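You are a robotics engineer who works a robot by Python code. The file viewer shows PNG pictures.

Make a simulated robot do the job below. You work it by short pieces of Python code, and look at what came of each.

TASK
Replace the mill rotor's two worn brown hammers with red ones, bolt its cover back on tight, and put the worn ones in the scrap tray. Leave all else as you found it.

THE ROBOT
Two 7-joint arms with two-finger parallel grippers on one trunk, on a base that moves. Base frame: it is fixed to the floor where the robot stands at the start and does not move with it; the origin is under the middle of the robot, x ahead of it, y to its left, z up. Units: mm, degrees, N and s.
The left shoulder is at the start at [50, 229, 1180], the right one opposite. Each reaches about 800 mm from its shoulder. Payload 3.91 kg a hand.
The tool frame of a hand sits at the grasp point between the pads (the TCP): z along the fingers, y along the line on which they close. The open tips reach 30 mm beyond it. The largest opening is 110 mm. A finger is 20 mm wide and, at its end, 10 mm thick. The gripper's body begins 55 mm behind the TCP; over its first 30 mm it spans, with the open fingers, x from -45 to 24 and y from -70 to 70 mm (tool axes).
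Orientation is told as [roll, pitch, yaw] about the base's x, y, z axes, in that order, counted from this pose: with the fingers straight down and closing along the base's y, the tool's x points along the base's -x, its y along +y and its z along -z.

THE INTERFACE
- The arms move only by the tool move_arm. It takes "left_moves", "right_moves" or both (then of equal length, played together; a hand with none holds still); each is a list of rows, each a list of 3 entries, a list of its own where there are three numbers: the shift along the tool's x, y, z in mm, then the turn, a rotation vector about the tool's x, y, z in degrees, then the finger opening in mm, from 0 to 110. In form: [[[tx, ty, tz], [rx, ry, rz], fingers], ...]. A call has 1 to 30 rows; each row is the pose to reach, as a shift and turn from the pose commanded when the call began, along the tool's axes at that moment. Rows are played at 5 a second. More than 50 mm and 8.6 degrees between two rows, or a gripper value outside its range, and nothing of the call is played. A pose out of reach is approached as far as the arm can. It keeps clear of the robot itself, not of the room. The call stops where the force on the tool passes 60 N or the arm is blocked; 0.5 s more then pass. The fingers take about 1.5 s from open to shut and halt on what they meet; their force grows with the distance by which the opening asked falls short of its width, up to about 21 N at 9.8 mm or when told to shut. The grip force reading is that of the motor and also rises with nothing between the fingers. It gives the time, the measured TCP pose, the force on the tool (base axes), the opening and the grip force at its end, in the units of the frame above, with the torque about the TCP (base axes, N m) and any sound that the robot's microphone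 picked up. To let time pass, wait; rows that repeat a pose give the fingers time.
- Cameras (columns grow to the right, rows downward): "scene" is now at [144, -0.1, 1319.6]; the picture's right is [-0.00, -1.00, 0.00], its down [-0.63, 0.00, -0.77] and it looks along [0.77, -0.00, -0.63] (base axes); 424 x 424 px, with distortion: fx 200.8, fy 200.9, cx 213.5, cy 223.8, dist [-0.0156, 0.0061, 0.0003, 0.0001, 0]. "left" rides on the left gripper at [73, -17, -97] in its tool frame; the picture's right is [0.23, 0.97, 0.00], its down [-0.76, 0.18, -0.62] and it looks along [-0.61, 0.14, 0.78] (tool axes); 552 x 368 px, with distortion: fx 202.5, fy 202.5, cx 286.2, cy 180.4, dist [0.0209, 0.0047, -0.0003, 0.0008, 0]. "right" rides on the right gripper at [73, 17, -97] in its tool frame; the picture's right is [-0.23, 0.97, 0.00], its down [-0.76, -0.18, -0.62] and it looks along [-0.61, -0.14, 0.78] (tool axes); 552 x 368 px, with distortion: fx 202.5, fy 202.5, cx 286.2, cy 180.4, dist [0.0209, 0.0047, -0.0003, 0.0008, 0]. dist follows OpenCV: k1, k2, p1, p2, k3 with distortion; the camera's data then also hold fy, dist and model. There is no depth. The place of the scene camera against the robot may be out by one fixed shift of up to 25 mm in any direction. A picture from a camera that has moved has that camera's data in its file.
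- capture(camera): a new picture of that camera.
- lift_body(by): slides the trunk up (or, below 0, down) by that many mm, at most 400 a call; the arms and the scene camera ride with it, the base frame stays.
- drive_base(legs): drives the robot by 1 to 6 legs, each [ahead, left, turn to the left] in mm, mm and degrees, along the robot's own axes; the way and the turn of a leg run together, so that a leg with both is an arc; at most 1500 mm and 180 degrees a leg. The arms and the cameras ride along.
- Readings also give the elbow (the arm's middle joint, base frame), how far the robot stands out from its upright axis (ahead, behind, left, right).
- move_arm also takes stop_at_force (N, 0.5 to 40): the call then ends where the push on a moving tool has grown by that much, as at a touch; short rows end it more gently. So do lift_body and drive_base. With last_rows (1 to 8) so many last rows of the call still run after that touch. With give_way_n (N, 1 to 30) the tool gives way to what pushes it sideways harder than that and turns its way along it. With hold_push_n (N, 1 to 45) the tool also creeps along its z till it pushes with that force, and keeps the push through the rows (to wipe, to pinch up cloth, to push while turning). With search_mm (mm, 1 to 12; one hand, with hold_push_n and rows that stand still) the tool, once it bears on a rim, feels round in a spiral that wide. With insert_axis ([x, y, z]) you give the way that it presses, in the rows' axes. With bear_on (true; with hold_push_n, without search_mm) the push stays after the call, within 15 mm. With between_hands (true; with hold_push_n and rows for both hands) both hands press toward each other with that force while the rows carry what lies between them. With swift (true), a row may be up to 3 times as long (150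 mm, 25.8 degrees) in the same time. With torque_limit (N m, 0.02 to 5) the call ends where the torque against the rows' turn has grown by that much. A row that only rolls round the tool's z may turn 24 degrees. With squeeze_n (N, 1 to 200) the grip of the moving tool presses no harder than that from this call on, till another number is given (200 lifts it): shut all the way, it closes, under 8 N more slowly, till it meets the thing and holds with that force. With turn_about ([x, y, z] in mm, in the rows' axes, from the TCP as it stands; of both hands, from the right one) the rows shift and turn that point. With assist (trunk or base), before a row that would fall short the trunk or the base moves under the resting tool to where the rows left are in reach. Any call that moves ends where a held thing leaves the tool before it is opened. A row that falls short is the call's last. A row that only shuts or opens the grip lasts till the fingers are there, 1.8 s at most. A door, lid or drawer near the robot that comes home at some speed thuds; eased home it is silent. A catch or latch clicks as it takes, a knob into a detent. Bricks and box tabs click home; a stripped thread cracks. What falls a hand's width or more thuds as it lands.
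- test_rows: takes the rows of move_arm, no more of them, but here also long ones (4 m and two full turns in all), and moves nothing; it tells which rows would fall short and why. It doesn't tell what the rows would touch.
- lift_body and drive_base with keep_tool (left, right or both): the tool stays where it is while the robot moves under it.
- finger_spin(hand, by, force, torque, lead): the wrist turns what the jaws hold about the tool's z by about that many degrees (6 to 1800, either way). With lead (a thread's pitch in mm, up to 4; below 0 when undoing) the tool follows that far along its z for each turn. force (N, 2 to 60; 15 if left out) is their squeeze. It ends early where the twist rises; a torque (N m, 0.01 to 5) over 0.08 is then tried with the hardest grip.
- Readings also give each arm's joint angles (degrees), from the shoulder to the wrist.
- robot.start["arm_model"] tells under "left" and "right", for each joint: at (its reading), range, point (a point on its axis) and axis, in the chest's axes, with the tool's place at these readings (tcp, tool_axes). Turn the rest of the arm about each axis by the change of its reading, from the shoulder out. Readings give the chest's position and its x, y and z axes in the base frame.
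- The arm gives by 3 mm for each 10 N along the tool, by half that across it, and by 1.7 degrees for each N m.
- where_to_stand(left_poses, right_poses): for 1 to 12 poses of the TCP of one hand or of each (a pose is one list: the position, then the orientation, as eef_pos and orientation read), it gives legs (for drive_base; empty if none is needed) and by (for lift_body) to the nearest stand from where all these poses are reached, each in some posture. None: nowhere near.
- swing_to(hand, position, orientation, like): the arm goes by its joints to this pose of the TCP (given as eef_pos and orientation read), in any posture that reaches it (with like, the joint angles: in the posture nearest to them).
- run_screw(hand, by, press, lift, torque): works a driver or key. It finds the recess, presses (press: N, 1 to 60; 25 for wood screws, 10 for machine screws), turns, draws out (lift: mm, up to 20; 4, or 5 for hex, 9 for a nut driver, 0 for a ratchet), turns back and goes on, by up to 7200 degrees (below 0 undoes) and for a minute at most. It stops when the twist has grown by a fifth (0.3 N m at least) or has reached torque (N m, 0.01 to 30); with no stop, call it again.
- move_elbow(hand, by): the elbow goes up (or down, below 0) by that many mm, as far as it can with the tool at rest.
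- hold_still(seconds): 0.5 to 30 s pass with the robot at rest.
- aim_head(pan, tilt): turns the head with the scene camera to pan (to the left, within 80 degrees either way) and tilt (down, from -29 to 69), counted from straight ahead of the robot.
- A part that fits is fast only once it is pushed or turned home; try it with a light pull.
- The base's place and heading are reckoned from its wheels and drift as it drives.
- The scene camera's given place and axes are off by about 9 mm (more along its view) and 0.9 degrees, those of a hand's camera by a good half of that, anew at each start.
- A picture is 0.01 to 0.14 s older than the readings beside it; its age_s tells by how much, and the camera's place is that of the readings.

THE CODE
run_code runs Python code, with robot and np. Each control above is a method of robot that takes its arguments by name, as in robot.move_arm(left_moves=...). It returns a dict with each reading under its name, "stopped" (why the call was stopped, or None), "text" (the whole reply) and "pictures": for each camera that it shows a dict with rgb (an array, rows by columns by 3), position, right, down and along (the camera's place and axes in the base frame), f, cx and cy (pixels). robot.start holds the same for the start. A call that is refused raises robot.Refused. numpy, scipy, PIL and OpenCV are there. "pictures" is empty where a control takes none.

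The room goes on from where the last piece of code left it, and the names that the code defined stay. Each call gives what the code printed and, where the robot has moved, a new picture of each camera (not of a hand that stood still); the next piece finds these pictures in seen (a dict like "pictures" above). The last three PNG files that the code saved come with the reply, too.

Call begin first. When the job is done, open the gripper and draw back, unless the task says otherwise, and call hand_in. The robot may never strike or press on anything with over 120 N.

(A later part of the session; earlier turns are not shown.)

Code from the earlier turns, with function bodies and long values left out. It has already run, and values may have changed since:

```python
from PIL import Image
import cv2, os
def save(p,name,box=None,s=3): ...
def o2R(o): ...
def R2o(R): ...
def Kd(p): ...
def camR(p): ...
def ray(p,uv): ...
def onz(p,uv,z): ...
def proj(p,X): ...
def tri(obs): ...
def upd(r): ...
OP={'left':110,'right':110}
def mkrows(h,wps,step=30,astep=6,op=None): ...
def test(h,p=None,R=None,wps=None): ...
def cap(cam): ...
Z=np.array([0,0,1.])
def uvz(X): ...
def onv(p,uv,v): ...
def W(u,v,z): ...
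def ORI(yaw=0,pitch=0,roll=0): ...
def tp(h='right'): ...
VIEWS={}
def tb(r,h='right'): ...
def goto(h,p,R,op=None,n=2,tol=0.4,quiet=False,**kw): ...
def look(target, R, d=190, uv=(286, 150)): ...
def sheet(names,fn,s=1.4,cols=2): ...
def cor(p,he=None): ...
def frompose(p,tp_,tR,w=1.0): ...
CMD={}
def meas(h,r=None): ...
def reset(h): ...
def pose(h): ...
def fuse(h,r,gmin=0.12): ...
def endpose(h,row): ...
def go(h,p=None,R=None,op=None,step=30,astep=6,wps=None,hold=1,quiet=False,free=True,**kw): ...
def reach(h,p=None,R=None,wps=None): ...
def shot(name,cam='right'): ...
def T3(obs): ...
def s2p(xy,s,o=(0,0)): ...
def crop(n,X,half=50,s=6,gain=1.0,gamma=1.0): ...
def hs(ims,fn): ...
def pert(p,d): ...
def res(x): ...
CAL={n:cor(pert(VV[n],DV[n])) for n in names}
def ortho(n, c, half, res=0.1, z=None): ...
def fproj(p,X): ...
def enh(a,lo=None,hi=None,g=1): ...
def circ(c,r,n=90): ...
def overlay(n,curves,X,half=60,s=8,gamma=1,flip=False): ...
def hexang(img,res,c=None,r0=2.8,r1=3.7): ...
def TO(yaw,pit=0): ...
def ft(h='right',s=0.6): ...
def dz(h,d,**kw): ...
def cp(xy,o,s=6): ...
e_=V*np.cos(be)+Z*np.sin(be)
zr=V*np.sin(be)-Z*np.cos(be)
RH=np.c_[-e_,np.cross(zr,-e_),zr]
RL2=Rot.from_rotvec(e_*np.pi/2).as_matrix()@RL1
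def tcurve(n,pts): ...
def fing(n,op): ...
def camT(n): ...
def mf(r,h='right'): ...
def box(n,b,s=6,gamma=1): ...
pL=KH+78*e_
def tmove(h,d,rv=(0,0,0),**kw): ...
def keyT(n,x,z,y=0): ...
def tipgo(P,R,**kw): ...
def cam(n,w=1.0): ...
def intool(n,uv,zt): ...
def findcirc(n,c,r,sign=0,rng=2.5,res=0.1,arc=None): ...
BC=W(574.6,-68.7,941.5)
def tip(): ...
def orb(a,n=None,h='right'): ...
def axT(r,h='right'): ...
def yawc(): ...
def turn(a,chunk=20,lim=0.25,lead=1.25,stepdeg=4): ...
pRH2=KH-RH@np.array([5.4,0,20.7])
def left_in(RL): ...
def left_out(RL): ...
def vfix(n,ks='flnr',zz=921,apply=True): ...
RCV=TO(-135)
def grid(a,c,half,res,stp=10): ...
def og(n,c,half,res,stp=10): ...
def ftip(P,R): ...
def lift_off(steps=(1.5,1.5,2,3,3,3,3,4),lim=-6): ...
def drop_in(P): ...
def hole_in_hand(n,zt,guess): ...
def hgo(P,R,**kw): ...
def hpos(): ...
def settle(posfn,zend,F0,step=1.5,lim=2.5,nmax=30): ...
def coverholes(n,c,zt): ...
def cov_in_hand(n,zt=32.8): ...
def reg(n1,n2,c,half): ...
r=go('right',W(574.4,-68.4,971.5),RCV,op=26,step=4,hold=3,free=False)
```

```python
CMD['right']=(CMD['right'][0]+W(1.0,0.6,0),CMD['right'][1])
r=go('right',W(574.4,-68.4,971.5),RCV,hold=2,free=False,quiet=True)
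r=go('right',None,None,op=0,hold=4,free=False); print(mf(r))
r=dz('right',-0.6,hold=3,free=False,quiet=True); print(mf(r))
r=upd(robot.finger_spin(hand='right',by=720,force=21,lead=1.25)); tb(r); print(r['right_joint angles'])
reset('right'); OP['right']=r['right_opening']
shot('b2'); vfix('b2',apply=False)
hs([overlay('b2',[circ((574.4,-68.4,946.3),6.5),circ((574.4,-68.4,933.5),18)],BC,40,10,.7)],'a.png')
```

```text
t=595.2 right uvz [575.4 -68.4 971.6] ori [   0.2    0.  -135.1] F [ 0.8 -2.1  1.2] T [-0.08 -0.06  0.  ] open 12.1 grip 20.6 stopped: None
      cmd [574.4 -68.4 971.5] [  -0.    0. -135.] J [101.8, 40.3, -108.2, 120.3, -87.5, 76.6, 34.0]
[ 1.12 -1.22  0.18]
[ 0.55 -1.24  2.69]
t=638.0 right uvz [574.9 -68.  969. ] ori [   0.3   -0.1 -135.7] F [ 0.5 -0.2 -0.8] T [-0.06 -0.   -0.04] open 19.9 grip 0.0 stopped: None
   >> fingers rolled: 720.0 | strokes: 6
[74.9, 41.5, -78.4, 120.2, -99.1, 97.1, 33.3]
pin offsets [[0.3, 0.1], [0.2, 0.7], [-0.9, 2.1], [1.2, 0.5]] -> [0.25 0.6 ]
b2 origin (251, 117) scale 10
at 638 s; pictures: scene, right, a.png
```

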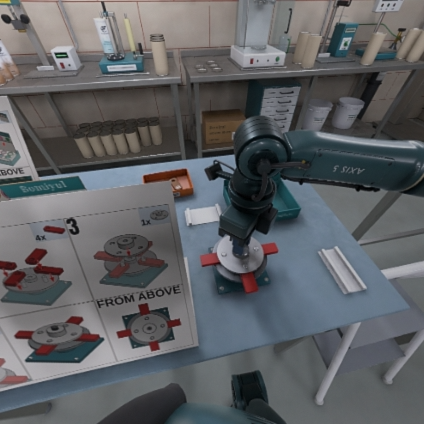

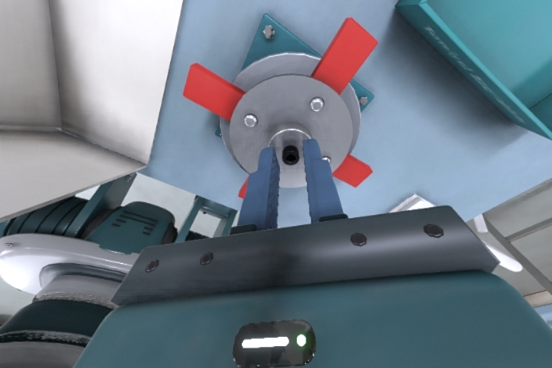

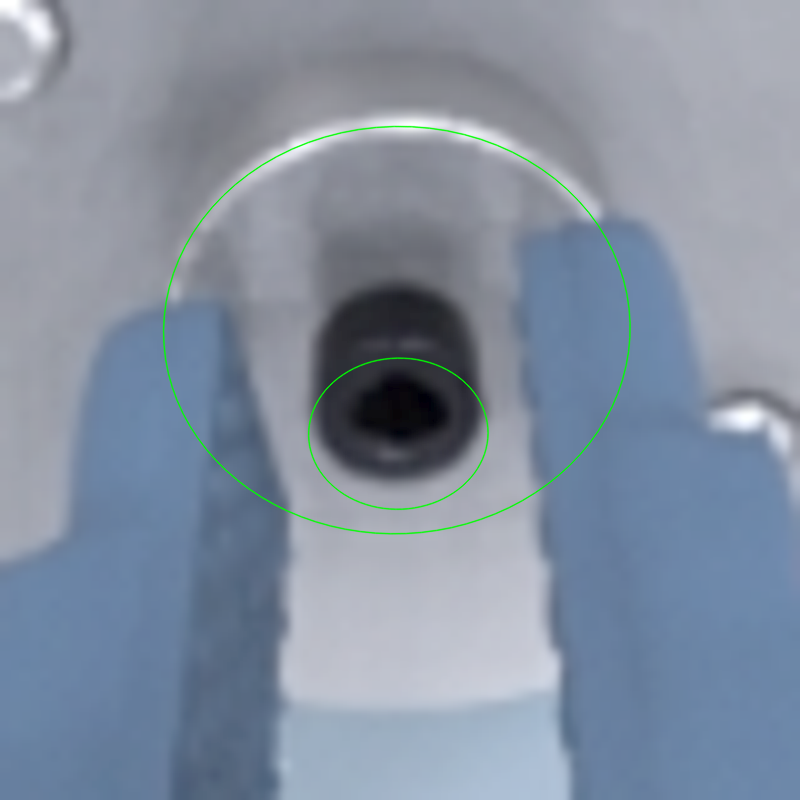

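```python
r=upd(robot.finger_spin(hand='right',by=900,force=21,lead=1.25)); tb(r); print(r['right_joint angles'])
reset('right'); OP['right']=r['right_opening']
shot('b3'); vfix('b3',apply=False)
hs([overlay('b3',[circ((574.4,-68.4,941.5),6.5),circ((574.4,-68.4,933.5),18)],BC,40,10,.7)],'a.png')
```

```text
t=689.2 right uvz [573.6 -68.1 966. ] ori [ -0.3  -0.5 137.9] F [ 0.3 -0.3 -0.5] T [-0.02 -0.    0.  ] open 20.2 grip 0.1 stopped: it turns too hard, or the strokes slip, at about 0.14 N m
   >> fingers rolled: 766.0 | strokes: 7 | stopped: it turns too hard, or the strokes slip, at about 0.14 N m
[60.8, 38.2, -62.8, 120.1, -105.8, 107.4, 116.6]
pin offsets [[-0.4, 0.6], [-0.7, -2.5], [1.2, 0.4], [-0.9, 0.6]] -> [-0.55  0.5 ]
b3 origin (250, 116) scale 10
at 689 s; pictures: scene, right, a.png
```

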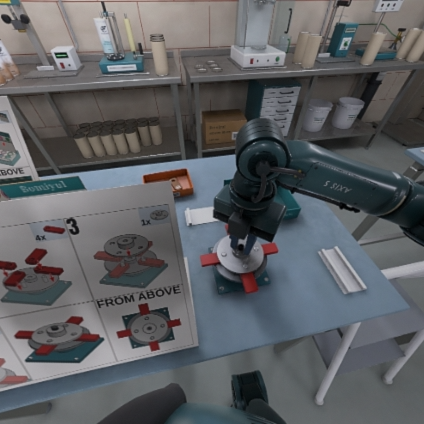

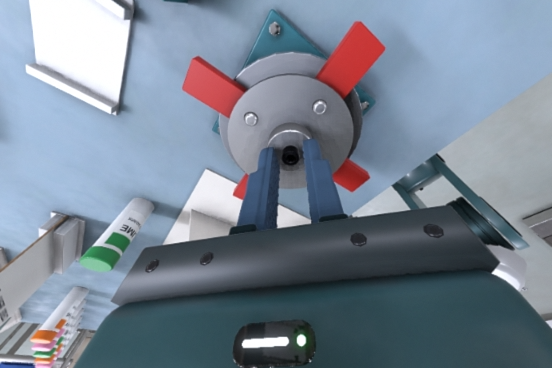

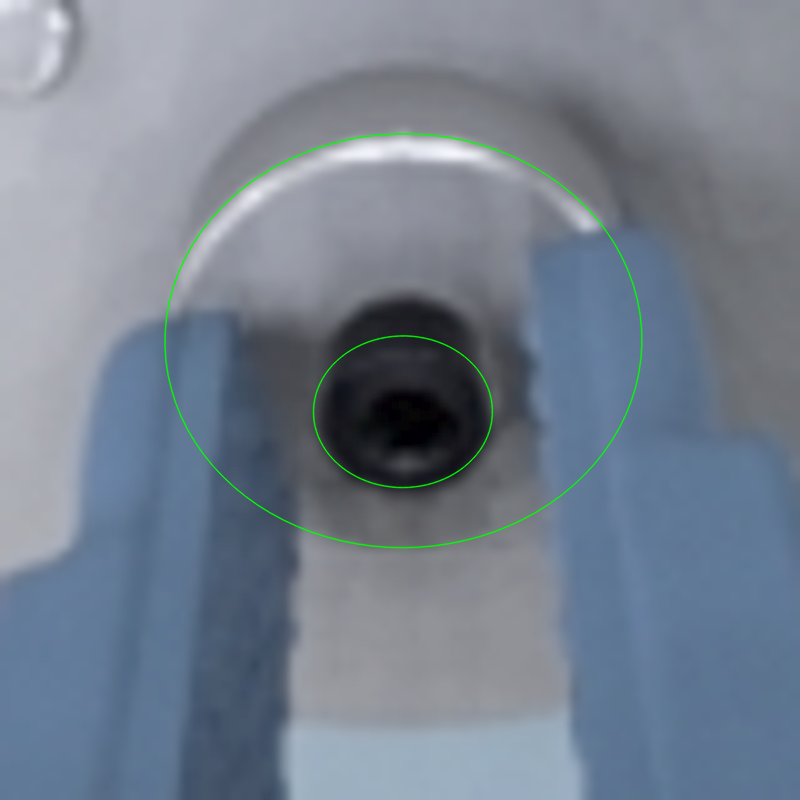

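```python
r=go('right',None,None,op=80,hold=3,free=False,quiet=True,squeeze_n=200)
r=dz('right',25,step=10,quiet=True)
r=upd(robot.move_elbow(hand='right',by=120)); print(r['right_joint angles'])
def socket_views(tag,poses,zt=941.5):
    st=[]
    for i,(yaw,pit,d,uv) in enumerate(poses):
        R=TO(yaw,pit); p=look(W(574.4,-68.4,zt),R,d,uv)
        low=min((p+R@np.array([x,y,31]))[2] for x in (-10,10) for y in (-50,50)); assert low>926,low
        r=go('right',p,R,hold=3,quiet=True); n=f'{tag}{i}'; shot(n)
        a=ortho(n,(574.4,-68.4,zt),9,0.03).astype(float); h=hexang(a,0.03); c=h[2]
        a=ortho(n,(574.4+c[0],-68.4+c[1],zt),9,0.03).astype(float); st.append(a); print(n,round(h[0],1),round(h[1],3),c,round(h[3],2))
    m=np.mean(st,0); print('mean',hexang(m,0.03))
    ims=[cv2.resize(enh(a,0,80),(400,400)) for a in st+[m]]
    while len(ims)%4: ims.append(ims[0]*0)
    Image.fromarray(np.vstack([np.hstack(ims[i:i+4]) for i in range(0,len(ims),4)])).save('a.png'); return m
m=socket_views('x',[(-215,10,140,(286,100)),(-200,0,135,(286,70)),(-180,15,145,(286,120)),(-165,0,135,(290,80)),(-150,10,140,(280,95)),(-135,0,135,(286,65)),(-120,10,140,(286,105))])
```

```text
[97.8, 42.1, -99.1, 120.3, -86.5, 83.4, 120.2]
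x0 -16.7 0.024 [-0.17  1.98] 5.84
x1 -23.7 0.023 [0.26 0.28] 5.88
x2 26.8 0.047 [-0.09  0.15] 6.01
x3 -28.3 0.035 [-0.12 -0.36] 5.96
x4 -11.3 0.016 [ 0.07 -0.18] 5.85
x5 -20.2 0.056 [-0.26 -0.87] 6.08
x6 -17.8 0.033 [-0.77 -0.46] 6.04
mean (np.float64(-23.35761514683239), np.float64(0.02552786965460904), array([ 0.  , -0.02]), np.float64(5.969688844899597))
at 704 s; pictures: scene, right, a.png
```

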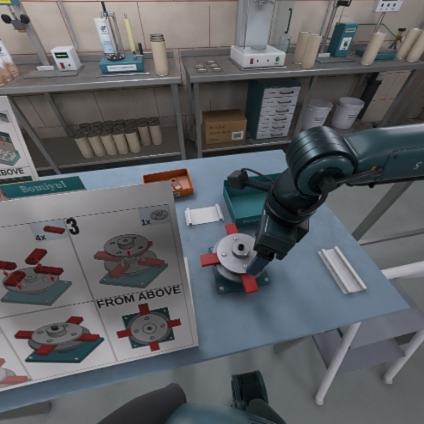

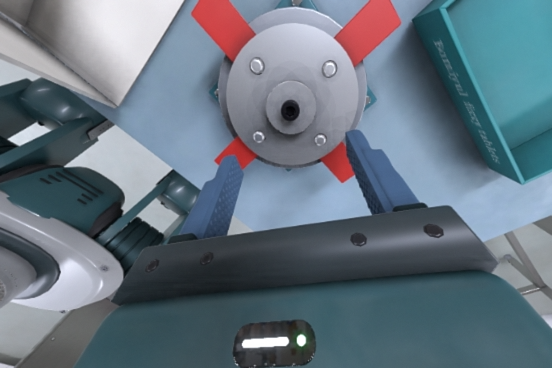

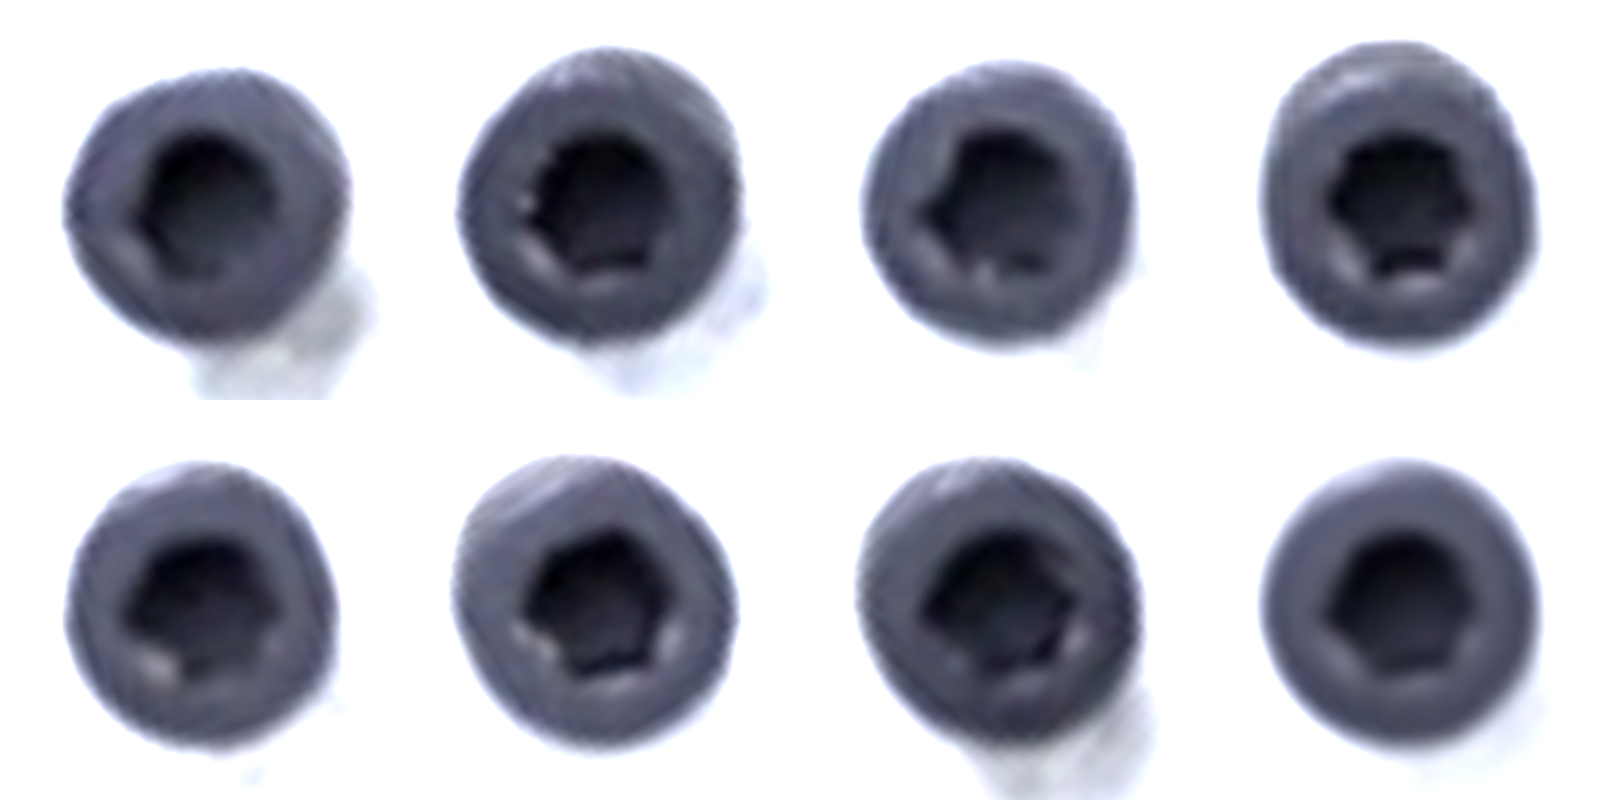

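```python
r=go('right',W(570,-150,1060),TO(-170),op=26,quiet=True)
r=go('right',W(560,-200,1110),TO(-270),astep=7,quiet=True)
r=go('right',pRH2-35*zr,RH,hold=2)
upd(robot.aim_head(pan=-35,tilt=35))
left_in(RL2)
r=go('left',pL,RL2,step=12,hold=2,stop_at_force=4)
r=go('right',pRH2,RH,step=8,hold=3,stop_at_force=3)
shot('h6'); shot('hl6','left')
Xc=CMD['right'][0]+CMD['right'][1]@np.array([5,0,30])
hs([overlay('h3',[keyT('h3',5,18)],Xc,40,7,.7),overlay('h6',[keyT('h6',5.4,20.7)],Xc,40,7,.7),cv2.resize(box('hl6',(220,70,360,210),4,.7),(560,560))],'a.png')
```

```text
t=711.5 right uvz [ 521.  -236.5 1152.5] ori [ -0.3 -40.2  90. ] F [ 0.9 -0.9  0.5] T [-0.03  0.01 -0.02] open 26.0 grip 0.0 stopped: None
      cmd [ 520.12 -236.65 1151.3 ] [ -0.04 -40.02  90.  ] J [118.1, 91.9, -95.5, 118.1, -45.5, 88.3, 124.6]
t=723.1 left uvz [ 519.4 -141.5 1156.9] ori [-0.1 50.1 89.8] F [-0.   0.5 -0.4] T [-0.01  0.    0.01] open 5.2 grip 21.1 stopped: None
      cmd [ 519.93 -144.8  1155.35] [-0.01 50.01 89.98] J [133.8, 0.3, -112.3, 104.0, 149.3, -15.2, 159.5]
t=725.3 right uvz [ 519.7 -214.5 1124.3] ori [ -0.2 -40.   90. ] F [-0.5 -1.1 -1.1] T [-0.01  0.03  0.02] open 26.0 grip 0.1 stopped: None
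      cmd [ 519.96 -214.21 1124.32] [ -0.02 -40.    90.  ] J [114.9, 91.7, -97.3, 122.6, -48.0, 82.0, 125.0]
h3 origin (249, 111) scale 7
h6 origin (249, 108) scale 7
at 725 s; pictures: scene, right, left, a.png
```

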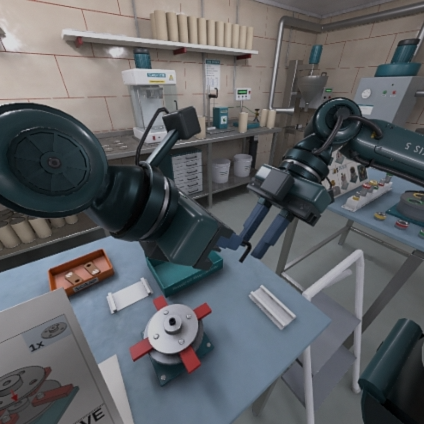

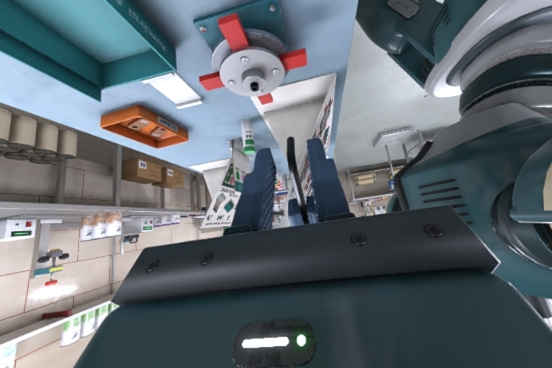

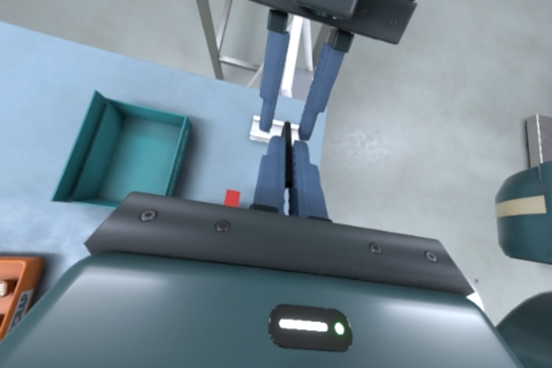

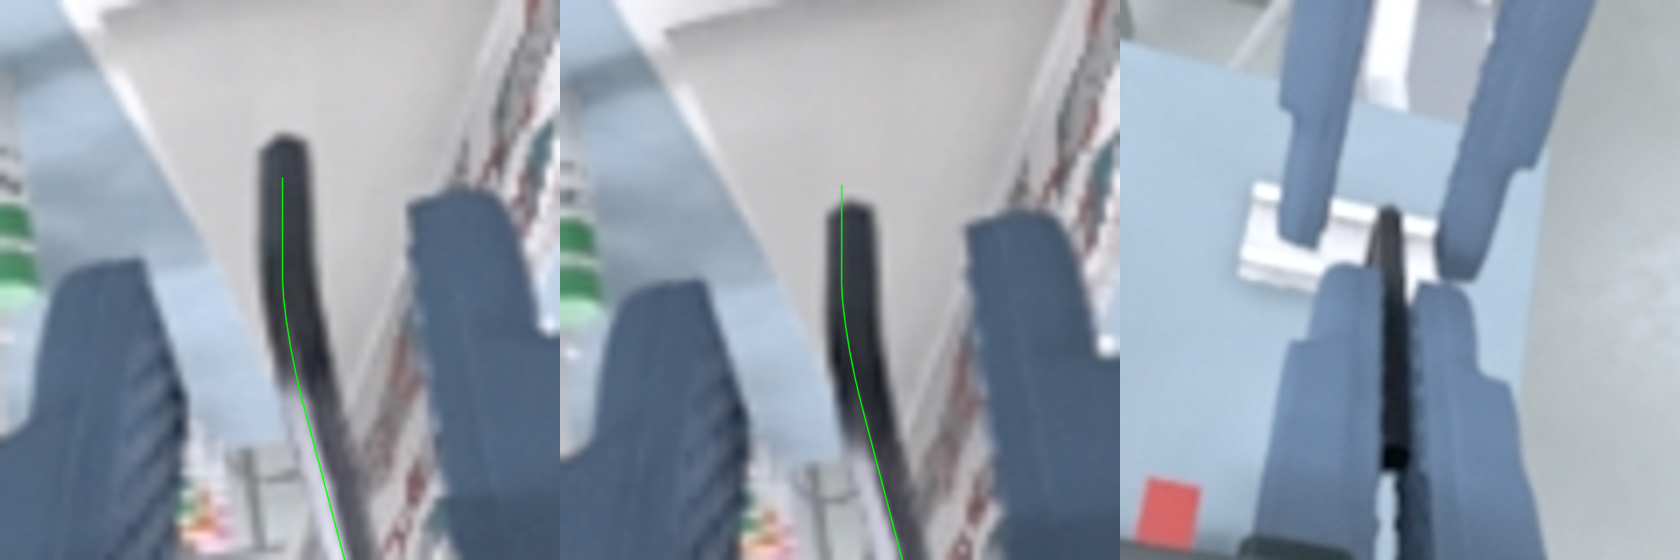

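```python
r=tmove('right',(-5,0.7,1),step=3,hold=3,free=False,quiet=True); shot('h7'); shot('hs7','scene')
r=go('right',None,None,op=0,hold=4,free=False)
print(mf(r,'left'),mf(r,'right'),r['left_opening'])
assert 4.5<r['right_opening']<7
r=go('left',None,None,op=30,hold=3,free=False,quiet=True)
r=go('left',pL+70*e_,None,step=15,quiet=True)
shot('h8'); shot('hs8','scene'); shot('hl8','left')
r=left_out(RL2)
b=(255,110,325,190)
hs([box('h4',b,7,.7),box('h7',b,7,.7),box('h8',b,7,.7)],'a.png')
hs([box('hl4',(255,70,325,150),8,.7),box('hl8',(255,70,325,150),8,.7)],'b.png')
```

```text
t=728.0 right uvz [ 518.9 -210.5 1125. ] ori [ -0.3 -40.   90.1] F [-0.5 -0.3  0.5] T [-0.03 -0.01  0.02] open 5.6 grip 21.4 stopped: None
      cmd [ 519.26 -209.74 1126.77] [ -0.02 -40.    90.  ] J [114.9, 91.2, -97.1, 123.0, -47.9, 81.6, 125.7]
[ 0.67  0.06 -0.34] [-0.62  0.21  0.12] 5.2
t=737.7 left uvz [ 487.2  341.6 1277.7] ori [-14.8   0.    0.2] F [-0.2  0.3 -0.5] T [0.05 0.02 0.01] open 30.2 grip 0.0 stopped: None
      cmd [ 489.67  340.19 1275.32] [-14.98   0.     0.02] J [135.7, 69.0, -86.4, 111.1, 136.3, -112.3, 58.7]
at 738 s; pictures: scene, right, left, a.png, b.png
```

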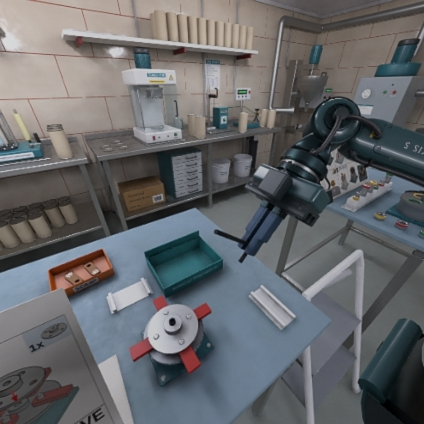

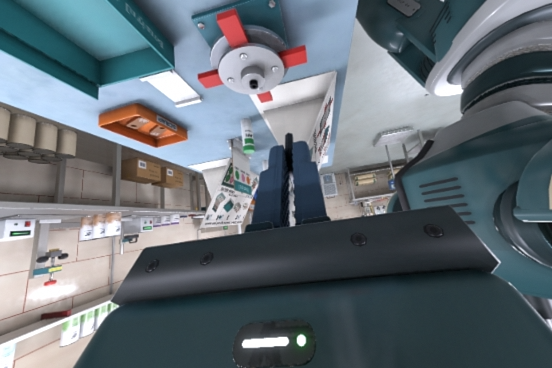

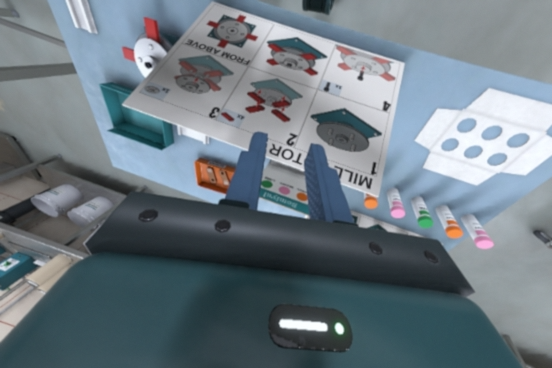

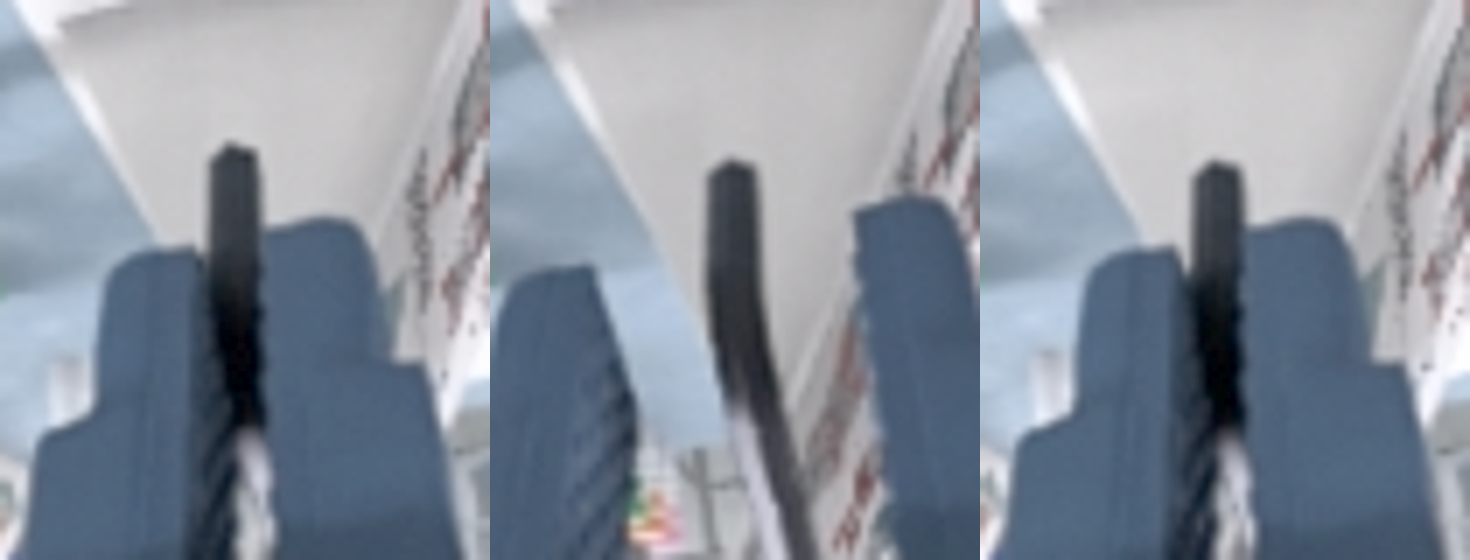

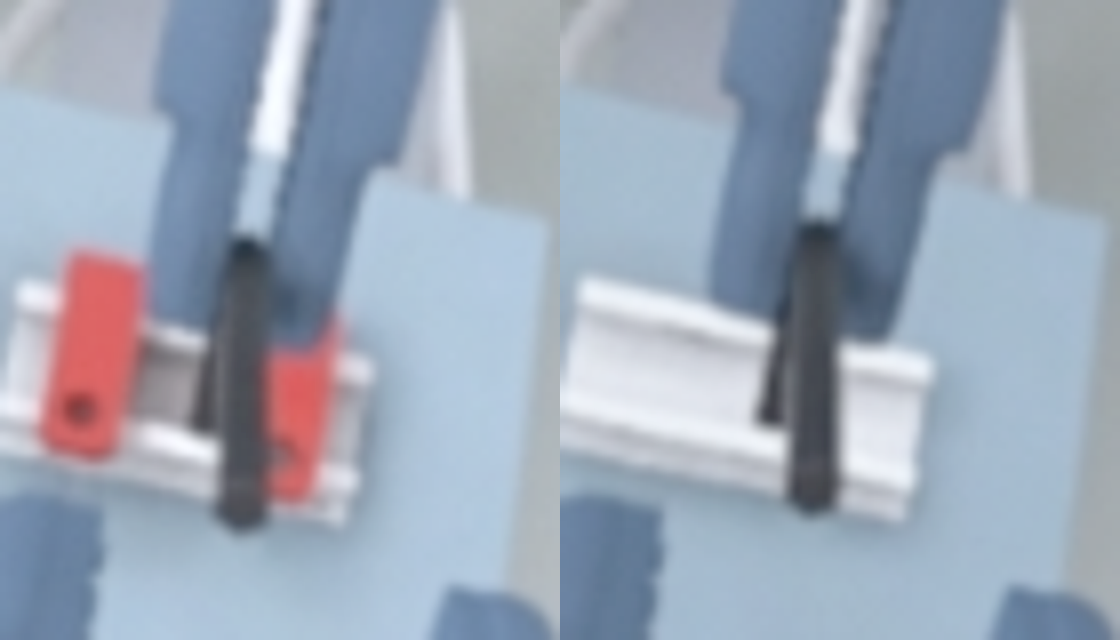

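```python
upd(robot.aim_head(pan=-12,tilt=50))
r=go('right',W(560,-170,1060),TO(-250),quiet=True)
r=go('right',W(570,-140,1040),TO(-130),astep=7,quiet=True)
Rk=TO(-23); KTIP=np.array([3.8,0.2,52.3]); BC=W(574.4,-68.4,941.5)
r=go('right',W(570,-110,1030),Rk,astep=7,quiet=True)
r=tipgo(BC+Z*20,Rk,hold=3); shot('i7'); vfix('i7')
r=tipgo(BC-Rk[:,1]*13-Z*3,Rk,step=10,hold=2,stop_at_force=3,quiet=True,free=False)
for i in range(10):
    r=dz('right',-1,hold=3,quiet=True,free=False); F=mf(r); print(uvz(CMD['right'][0]),F,r['right_opening'])
    if F[2]>2.0: break
zt=tp()[2]+F[2]*0.3-933.5; print('tip z',zt); shot('i8')
r=dz('right',15,step=8,free=False,quiet=True)
hs([box('i7',(258,90,318,160),10,.7),box('i8',(258,90,318,160),10,.7)],'a.png')
```

```text
t=749.7 right uvz [ 576.4  -68.6 1016.2] ori [  0.   -0.1 -23.2] F [-0.3 -0.1  0.3] T [0.03 0.03 0.  ] open 5.6 grip 20.9 stopped: None
      cmd [ 577.65  -69.89 1014.09] [ -0.    -0.01 -23.02] J [100.2, 42.4, -97.6, 120.1, -83.7, 85.7, -79.3]
pin offsets [[0.3, 0.9], [0.9, 0.5], [1.4, 0.5], [1.2, 0.7]] -> [1.05 0.6 ]
[572.74 -82.04 989.8 ] [0.28 0.   0.12] 5.6
[572.74 -82.04 988.8 ] [ 0.03  0.23 -0.01] 5.6
[572.74 -82.04 987.8 ] [0.06 0.4  0.12] 5.6
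[572.74 -82.04 986.8 ] [-0.04  0.03  0.22] 5.6
[572.74 -82.04 985.8 ] [-0.1  -0.28  0.04] 5.6
[572.74 -82.04 984.8 ] [-0.18 -0.12  0.28] 5.6
[572.74 -82.04 983.8 ] [ 0.04 -0.22  0.22] 5.6
[572.74 -82.04 982.8 ] [-0.64 -0.39  2.49] 5.6
tip z 50.0469999999998
at 759 s; pictures: scene, right, a.png
```

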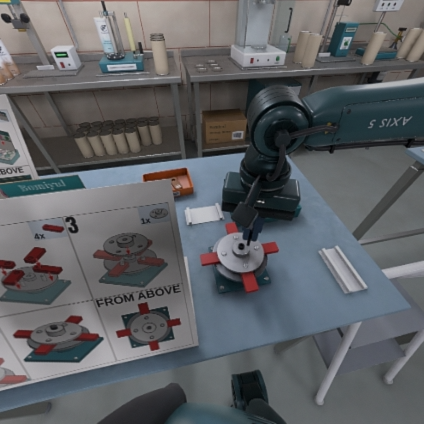

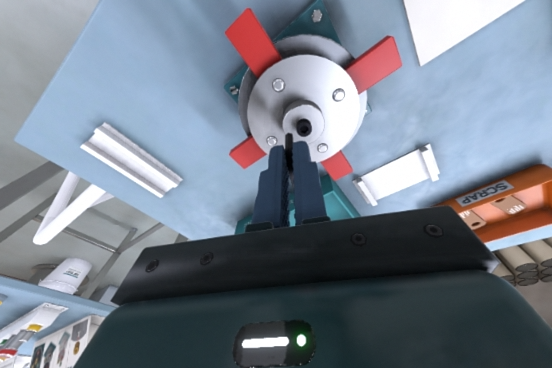

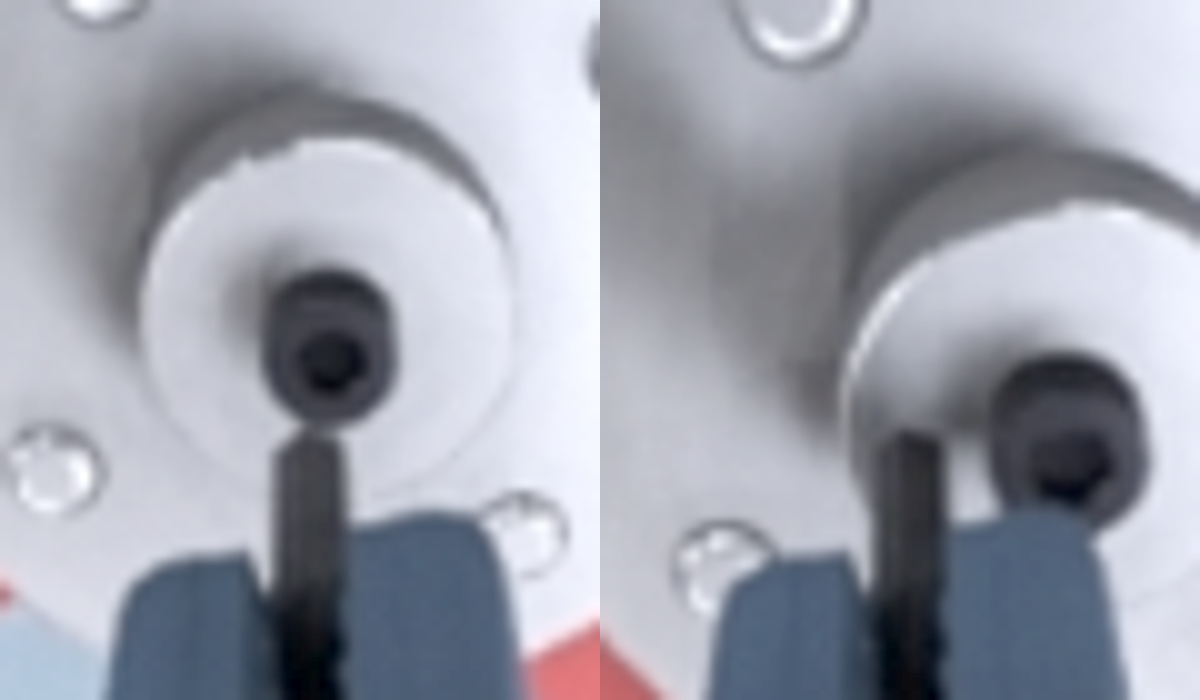

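```python
ds=[]
for d in (2,-2,2,-2):
    r=dz('right',d,hold=2,free=False,quiet=True); ds.append(uvz(meas('right',r)[0]-CMD['right'][0]))
print(np.array(ds)); zo=np.mean(ds,0)[2]
CMD['right']=(CMD['right'][0]+Z*zo,CMD['right'][1]); zt2=zt+zo
v=intool('i7',(288.6,132.2),zt2); print(zo,v)
KTIP=np.array([v[0]-3.3,v[1],zt2])
r=tipgo(BC+Z*12,Rk,hold=3,step=6,free=False,quiet=True); shot('i9'); vfix('i9')
r=tipgo(BC+Z*2,Rk,hold=3,step=4,free=False,quiet=True); shot('i10'); vfix('i10',apply=False)
hs([crop('i3',BC,25,12,1.3,.6),crop('i10',BC,25,12,1.3,.6)],'a.png')
```

```text
[[ 2.18 -0.56 -0.9 ]
 [ 1.86 -0.56  0.5 ]
 [ 1.9   0.48 -0.5 ]
 [ 0.6  -0.56 -0.8 ]]
-0.42499999999986926 [ 8.34  0.53 49.62]
pin offsets [[-1.1, -0.5], [-0.9, -0.1], [-0.7, -0.7], [-0.5, -0.8]] -> [-0.8 -0.6]
pin offsets [[-1.0, 1.2], [-0.8, 1.0], [-0.5, 0.9], [-0.5, 0.9]] -> [-0.65  0.95]
i3 origin (263, 108) scale 12
i10 origin (264, 110) scale 12
at 765 s; pictures: scene, right, a.png
```

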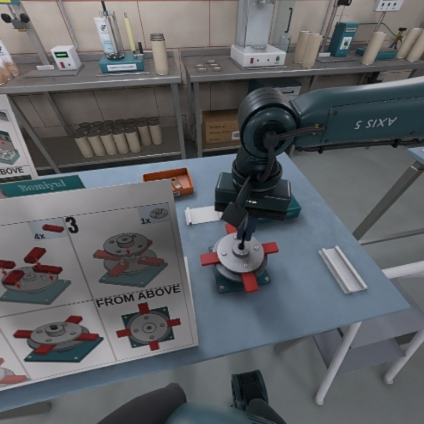

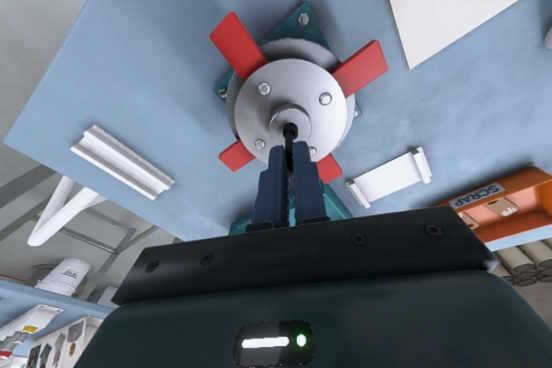

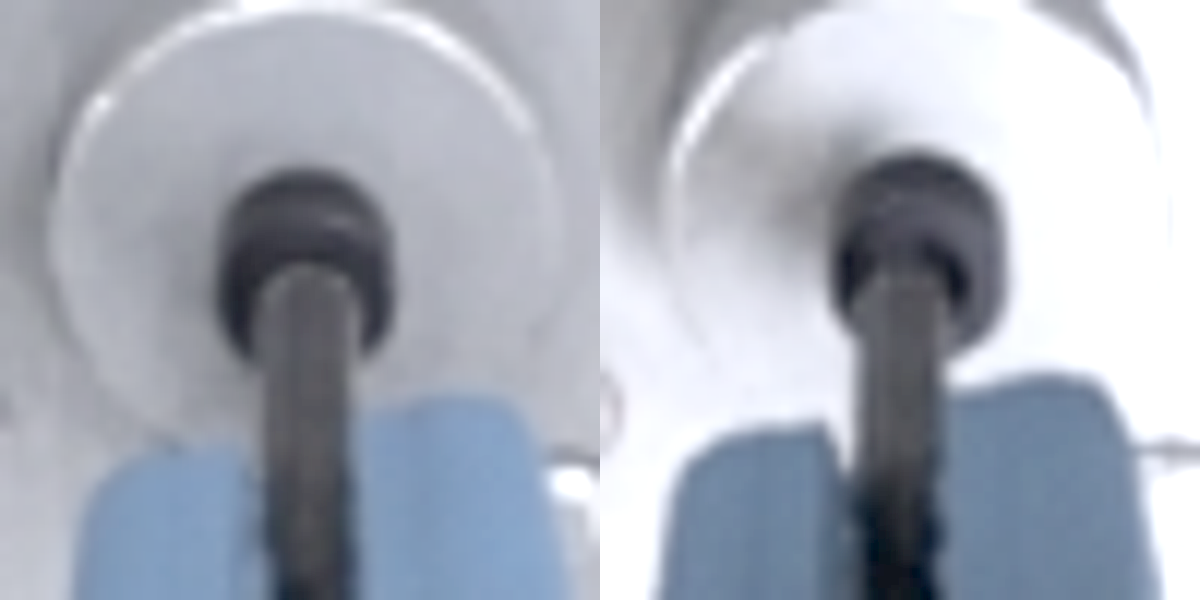

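```python
r=tmove('right',(0.8,0.9,0),hold=3,free=False,quiet=True); shot('i11'); vfix('i11',apply=False)
r=settle(tip,933,0.0,step=0.9,lim=3.0); shot('i12')
hs([crop('i11',BC,25,12,1.3,.6),crop('i12',BC,25,12,1.3,.6)],'a.png')
```

```text
pin offsets [[-0.5, 1.2], [-0.6, 1.0], [-0.4, 0.4], [-0.5, 0.5]] -> [-0.5   0.75]
[574.02 -67.26 942.6 ] [0.17 0.06 0.62] 5.6
[574.02 -67.26 941.7 ] [ 0.02 -0.49  0.15] 5.6
[574.02 -67.26 940.8 ] [ 0.31 -0.19 -0.04] 5.6
[574.02 -67.26 939.9 ] [-0.08 -0.1  -0.21] 5.6
[574.02 -67.26 939.  ] [ 1.94 -0.36  0.14] 5.6
[574.17 -67.29 938.1 ] [0.78 0.   0.59] 5.6
[574.17 -67.29 937.2 ] [ 0.51 -0.13  2.1 ] 5.6
[574.17 -67.29 936.3 ] [-0.31 -2.19  5.44] 5.6
i11 origin (264, 111) scale 12
i12 origin (264, 115) scale 12
at 773 s; pictures: scene, right, a.png
```

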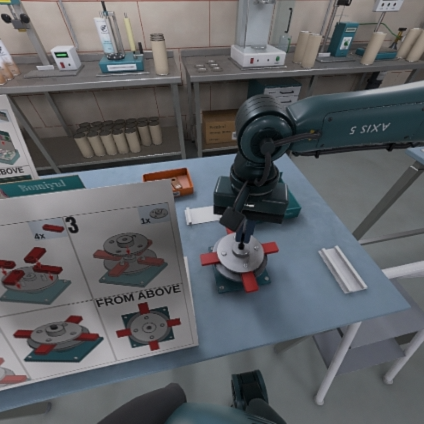

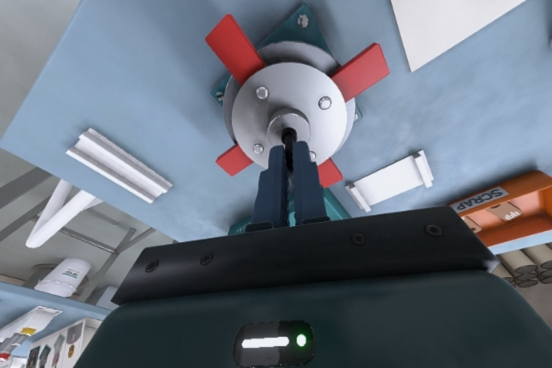

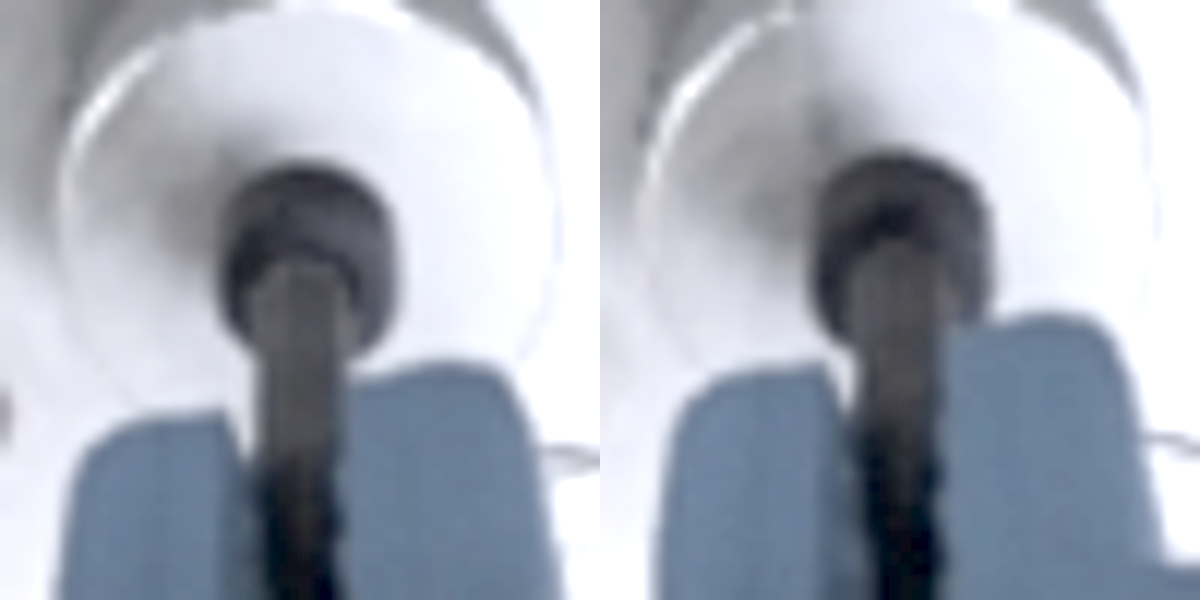

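```python
t_=tip(); AX=W(t_[0],t_[1]-0.25,0)
r=go('right',CMD['right'][0]+W(0,-0.25,0),None,hold=2,free=False,quiet=True)
for a in (3,3,-3,-3,-3,-3):
    r=go('right',wps=orb(a),hold=3,free=False,quiet=True); F=mf(r); print(round(yawc(),1),tip(),'T',axT(r),F,r['right_opening'])
    if F[2]<2.5: r=dz('right',-0.9,hold=2,free=False,quiet=True); print('   down',tip(),mf(r))
    if abs(axT(r))>0.2: break
shot('i13'); hs([crop('i4',BC,25,12,1.3,.6),crop('i13',BC,25,12,1.3,.6)],'a.png')
```

```text
-20.0 [574.17 -67.54 936.3 ] T -0.03 [-0.18 -1.4   2.72] 5.6
-17.0 [574.17 -67.54 936.3 ] T -0.01 [ 0.14 -2.23  2.81] 5.6
-20.0 [574.17 -67.54 936.3 ] T 0.0 [ 1.95 -0.53  2.74] 5.6
-23.0 [574.17 -67.54 936.3 ] T -0.0 [ 0.36 -0.34  2.66] 5.6
-26.0 [574.17 -67.54 936.3 ] T 0.06 [ 2.68 -0.54  0.22] 5.6
   down [574.17 -67.54 935.4 ] [ 2.6  -1.25  4.89]
-29.0 [574.17 -67.54 935.4 ] T 0.09 [ 0.19 -1.23  6.67] 5.6
i4 origin (263, 113) scale 12
i13 origin (264, 115) scale 12
at 781 s; pictures: scene, right, a.png
```

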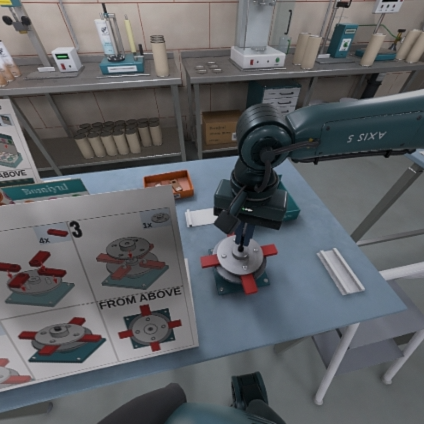

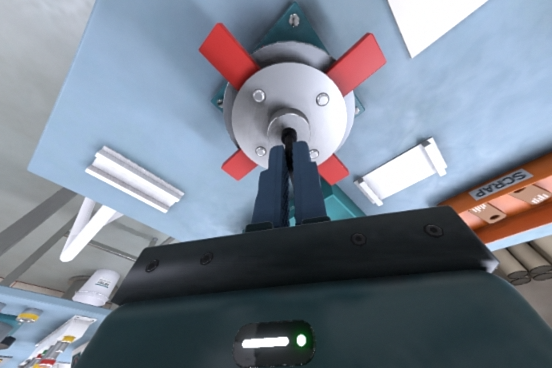

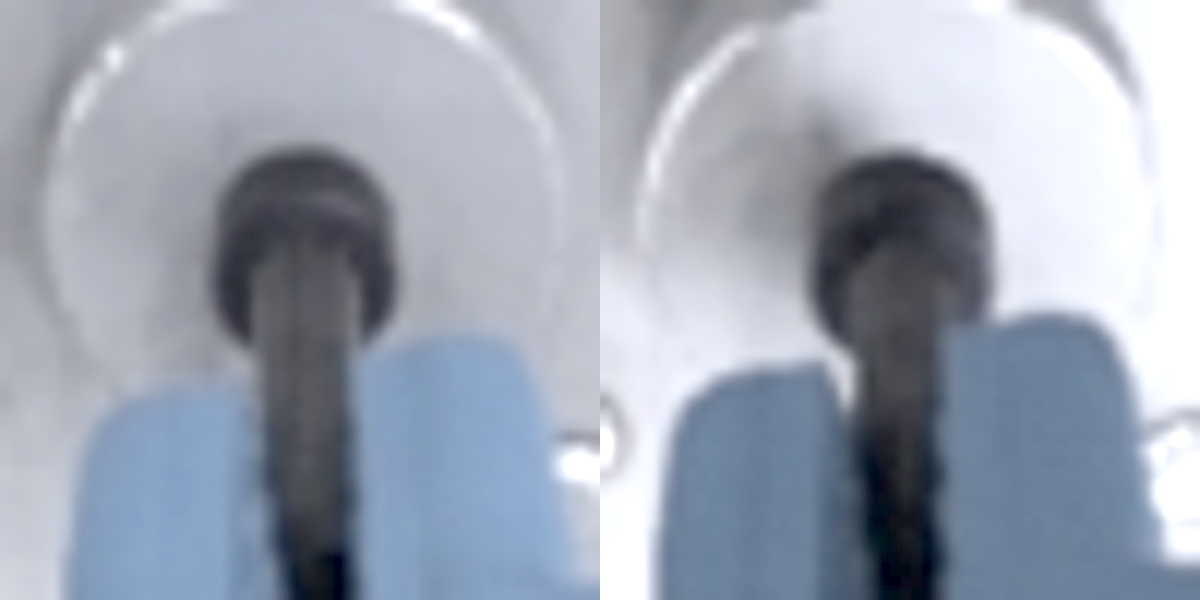

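```python
r=dz('right',0.7,hold=1,free=False,quiet=True)
def Tmean(n=3):
    ts=[]
    for i in range(n):
        r=upd(robot.hold_still(seconds=0.5)); ts.append(axT(r))
    return round(float(np.mean(ts)),3),r
CURVE=[]
def tighten(n,da=-2,lim=0.3,oplim=6.6):
    for i in range(n):
        r=go('right',wps=orb(da),hold=2,free=False,quiet=True); T0=axT(r); T,r2=Tmean(2)
        CURVE.append((yawc(),T0,T)); print(round(yawc(),1),'T',T0,T,mf(r2),r2['right_opening'],r2['right_grip_force'])
        if max(T,T0)>lim or r2['right_opening']>oplim or r['stopped']: break
tighten(12)
shot('i14'); hs([crop('i13',BC,25,12,1.3,.6),crop('i14',BC,25,12,1.3,.6)],'a.png')
```

```text
-31.0 T 0.06 0.045 [ 0.76 -1.5   6.15] 5.6 20.9
-33.0 T 0.12 0.06 [ 2.43 -1.78  6.19] 5.6 21.2
-35.0 T 0.09 0.04 [ 0.12 -1.66  6.03] 5.6 21.1
-37.0 T 0.09 0.07 [ 0.38 -1.12  4.22] 5.6 20.8
-39.0 T 0.11 0.1 [ 0.95 -0.86  3.99] 5.6 21.5
-41.0 T 0.12 0.065 [ 0.66 -1.64  6.17] 5.6 21.1
-43.0 T 0.11 0.095 [ 0.92 -0.79  6.33] 5.6 21.2
-45.0 T 0.11 0.115 [ 1.01 -1.3   5.96] 5.6 21.0
-47.0 T 0.11 0.11 [ 0.65 -1.84  6.06] 5.6 21.0
-49.0 T 0.18 0.13 [ 0.26 -0.9   5.29] 5.7 20.7
-51.0 T 0.15 0.155 [ 0.18 -1.22  6.23] 5.7 21.3
-53.0 T 0.16 0.115 [0.95 0.25 5.79] 5.7 21.4
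i13 origin (264, 115) scale 12
i14 origin (264, 115) scale 12
at 802 s; pictures: scene, right, a.png
```

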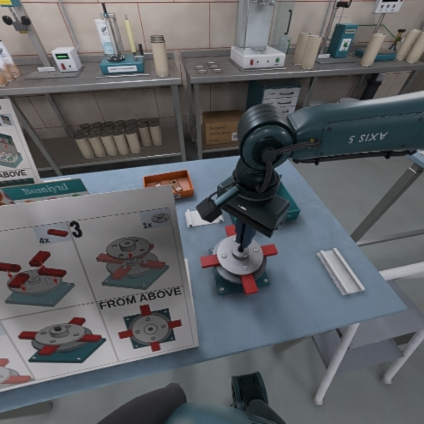

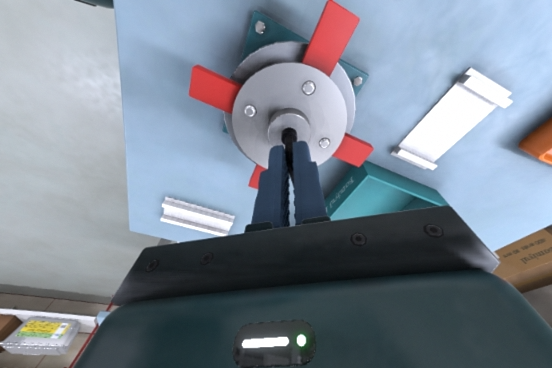

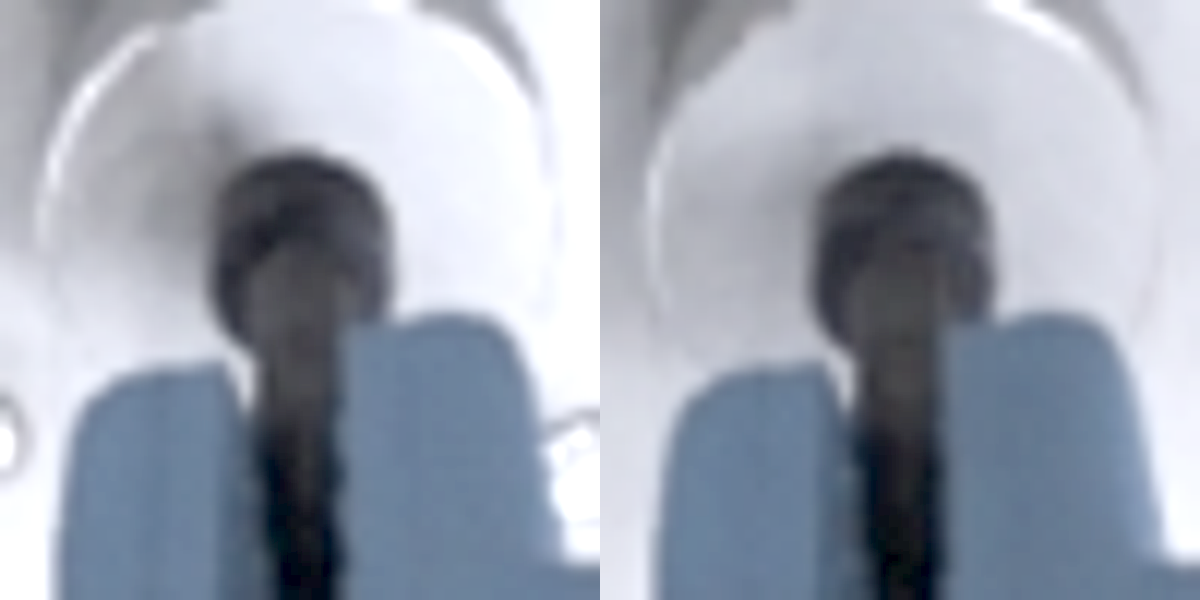

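```python
tighten(14,da=-2.5,lim=0.3)
shot('i15'); hs([crop('i14',BC,25,12,1.3,.6),crop('i15',BC,25,12,1.3,.6)],'a.png')
```

```text
-55.5 T 0.2 0.16 [ 1.25 -1.1   5.63] 5.7 20.9
-58.0 T 0.2 0.165 [ 0.95 -0.78  5.65] 5.7 20.8
-60.5 T 0.16 0.185 [ 0.83 -0.87  5.68] 5.7 20.9
-63.0 T 0.24 0.21 [ 0.67 -0.84  3.64] 5.7 20.4
-65.5 T 0.23 0.18 [ 0.73 -0.69  3.55] 5.7 20.7
-68.0 T 0.25 0.22 [ 0.85 -0.93  3.44] 5.7 21.6
-70.5 T 0.26 0.205 [ 0.7  -0.59  4.52] 5.7 21.4
-73.0 T 0.28 0.235 [1.06 1.45 5.63] 5.7 20.7
-75.5 T 0.29 0.25 [ 0.21 -0.73  6.62] 5.7 21.3
-78.0 T 0.26 0.31 [-0.09 -0.92  6.09] 5.7 21.4
i14 origin (264, 115) scale 12
i15 origin (265, 115) scale 12
at 821 s; pictures: scene, right, a.png
```

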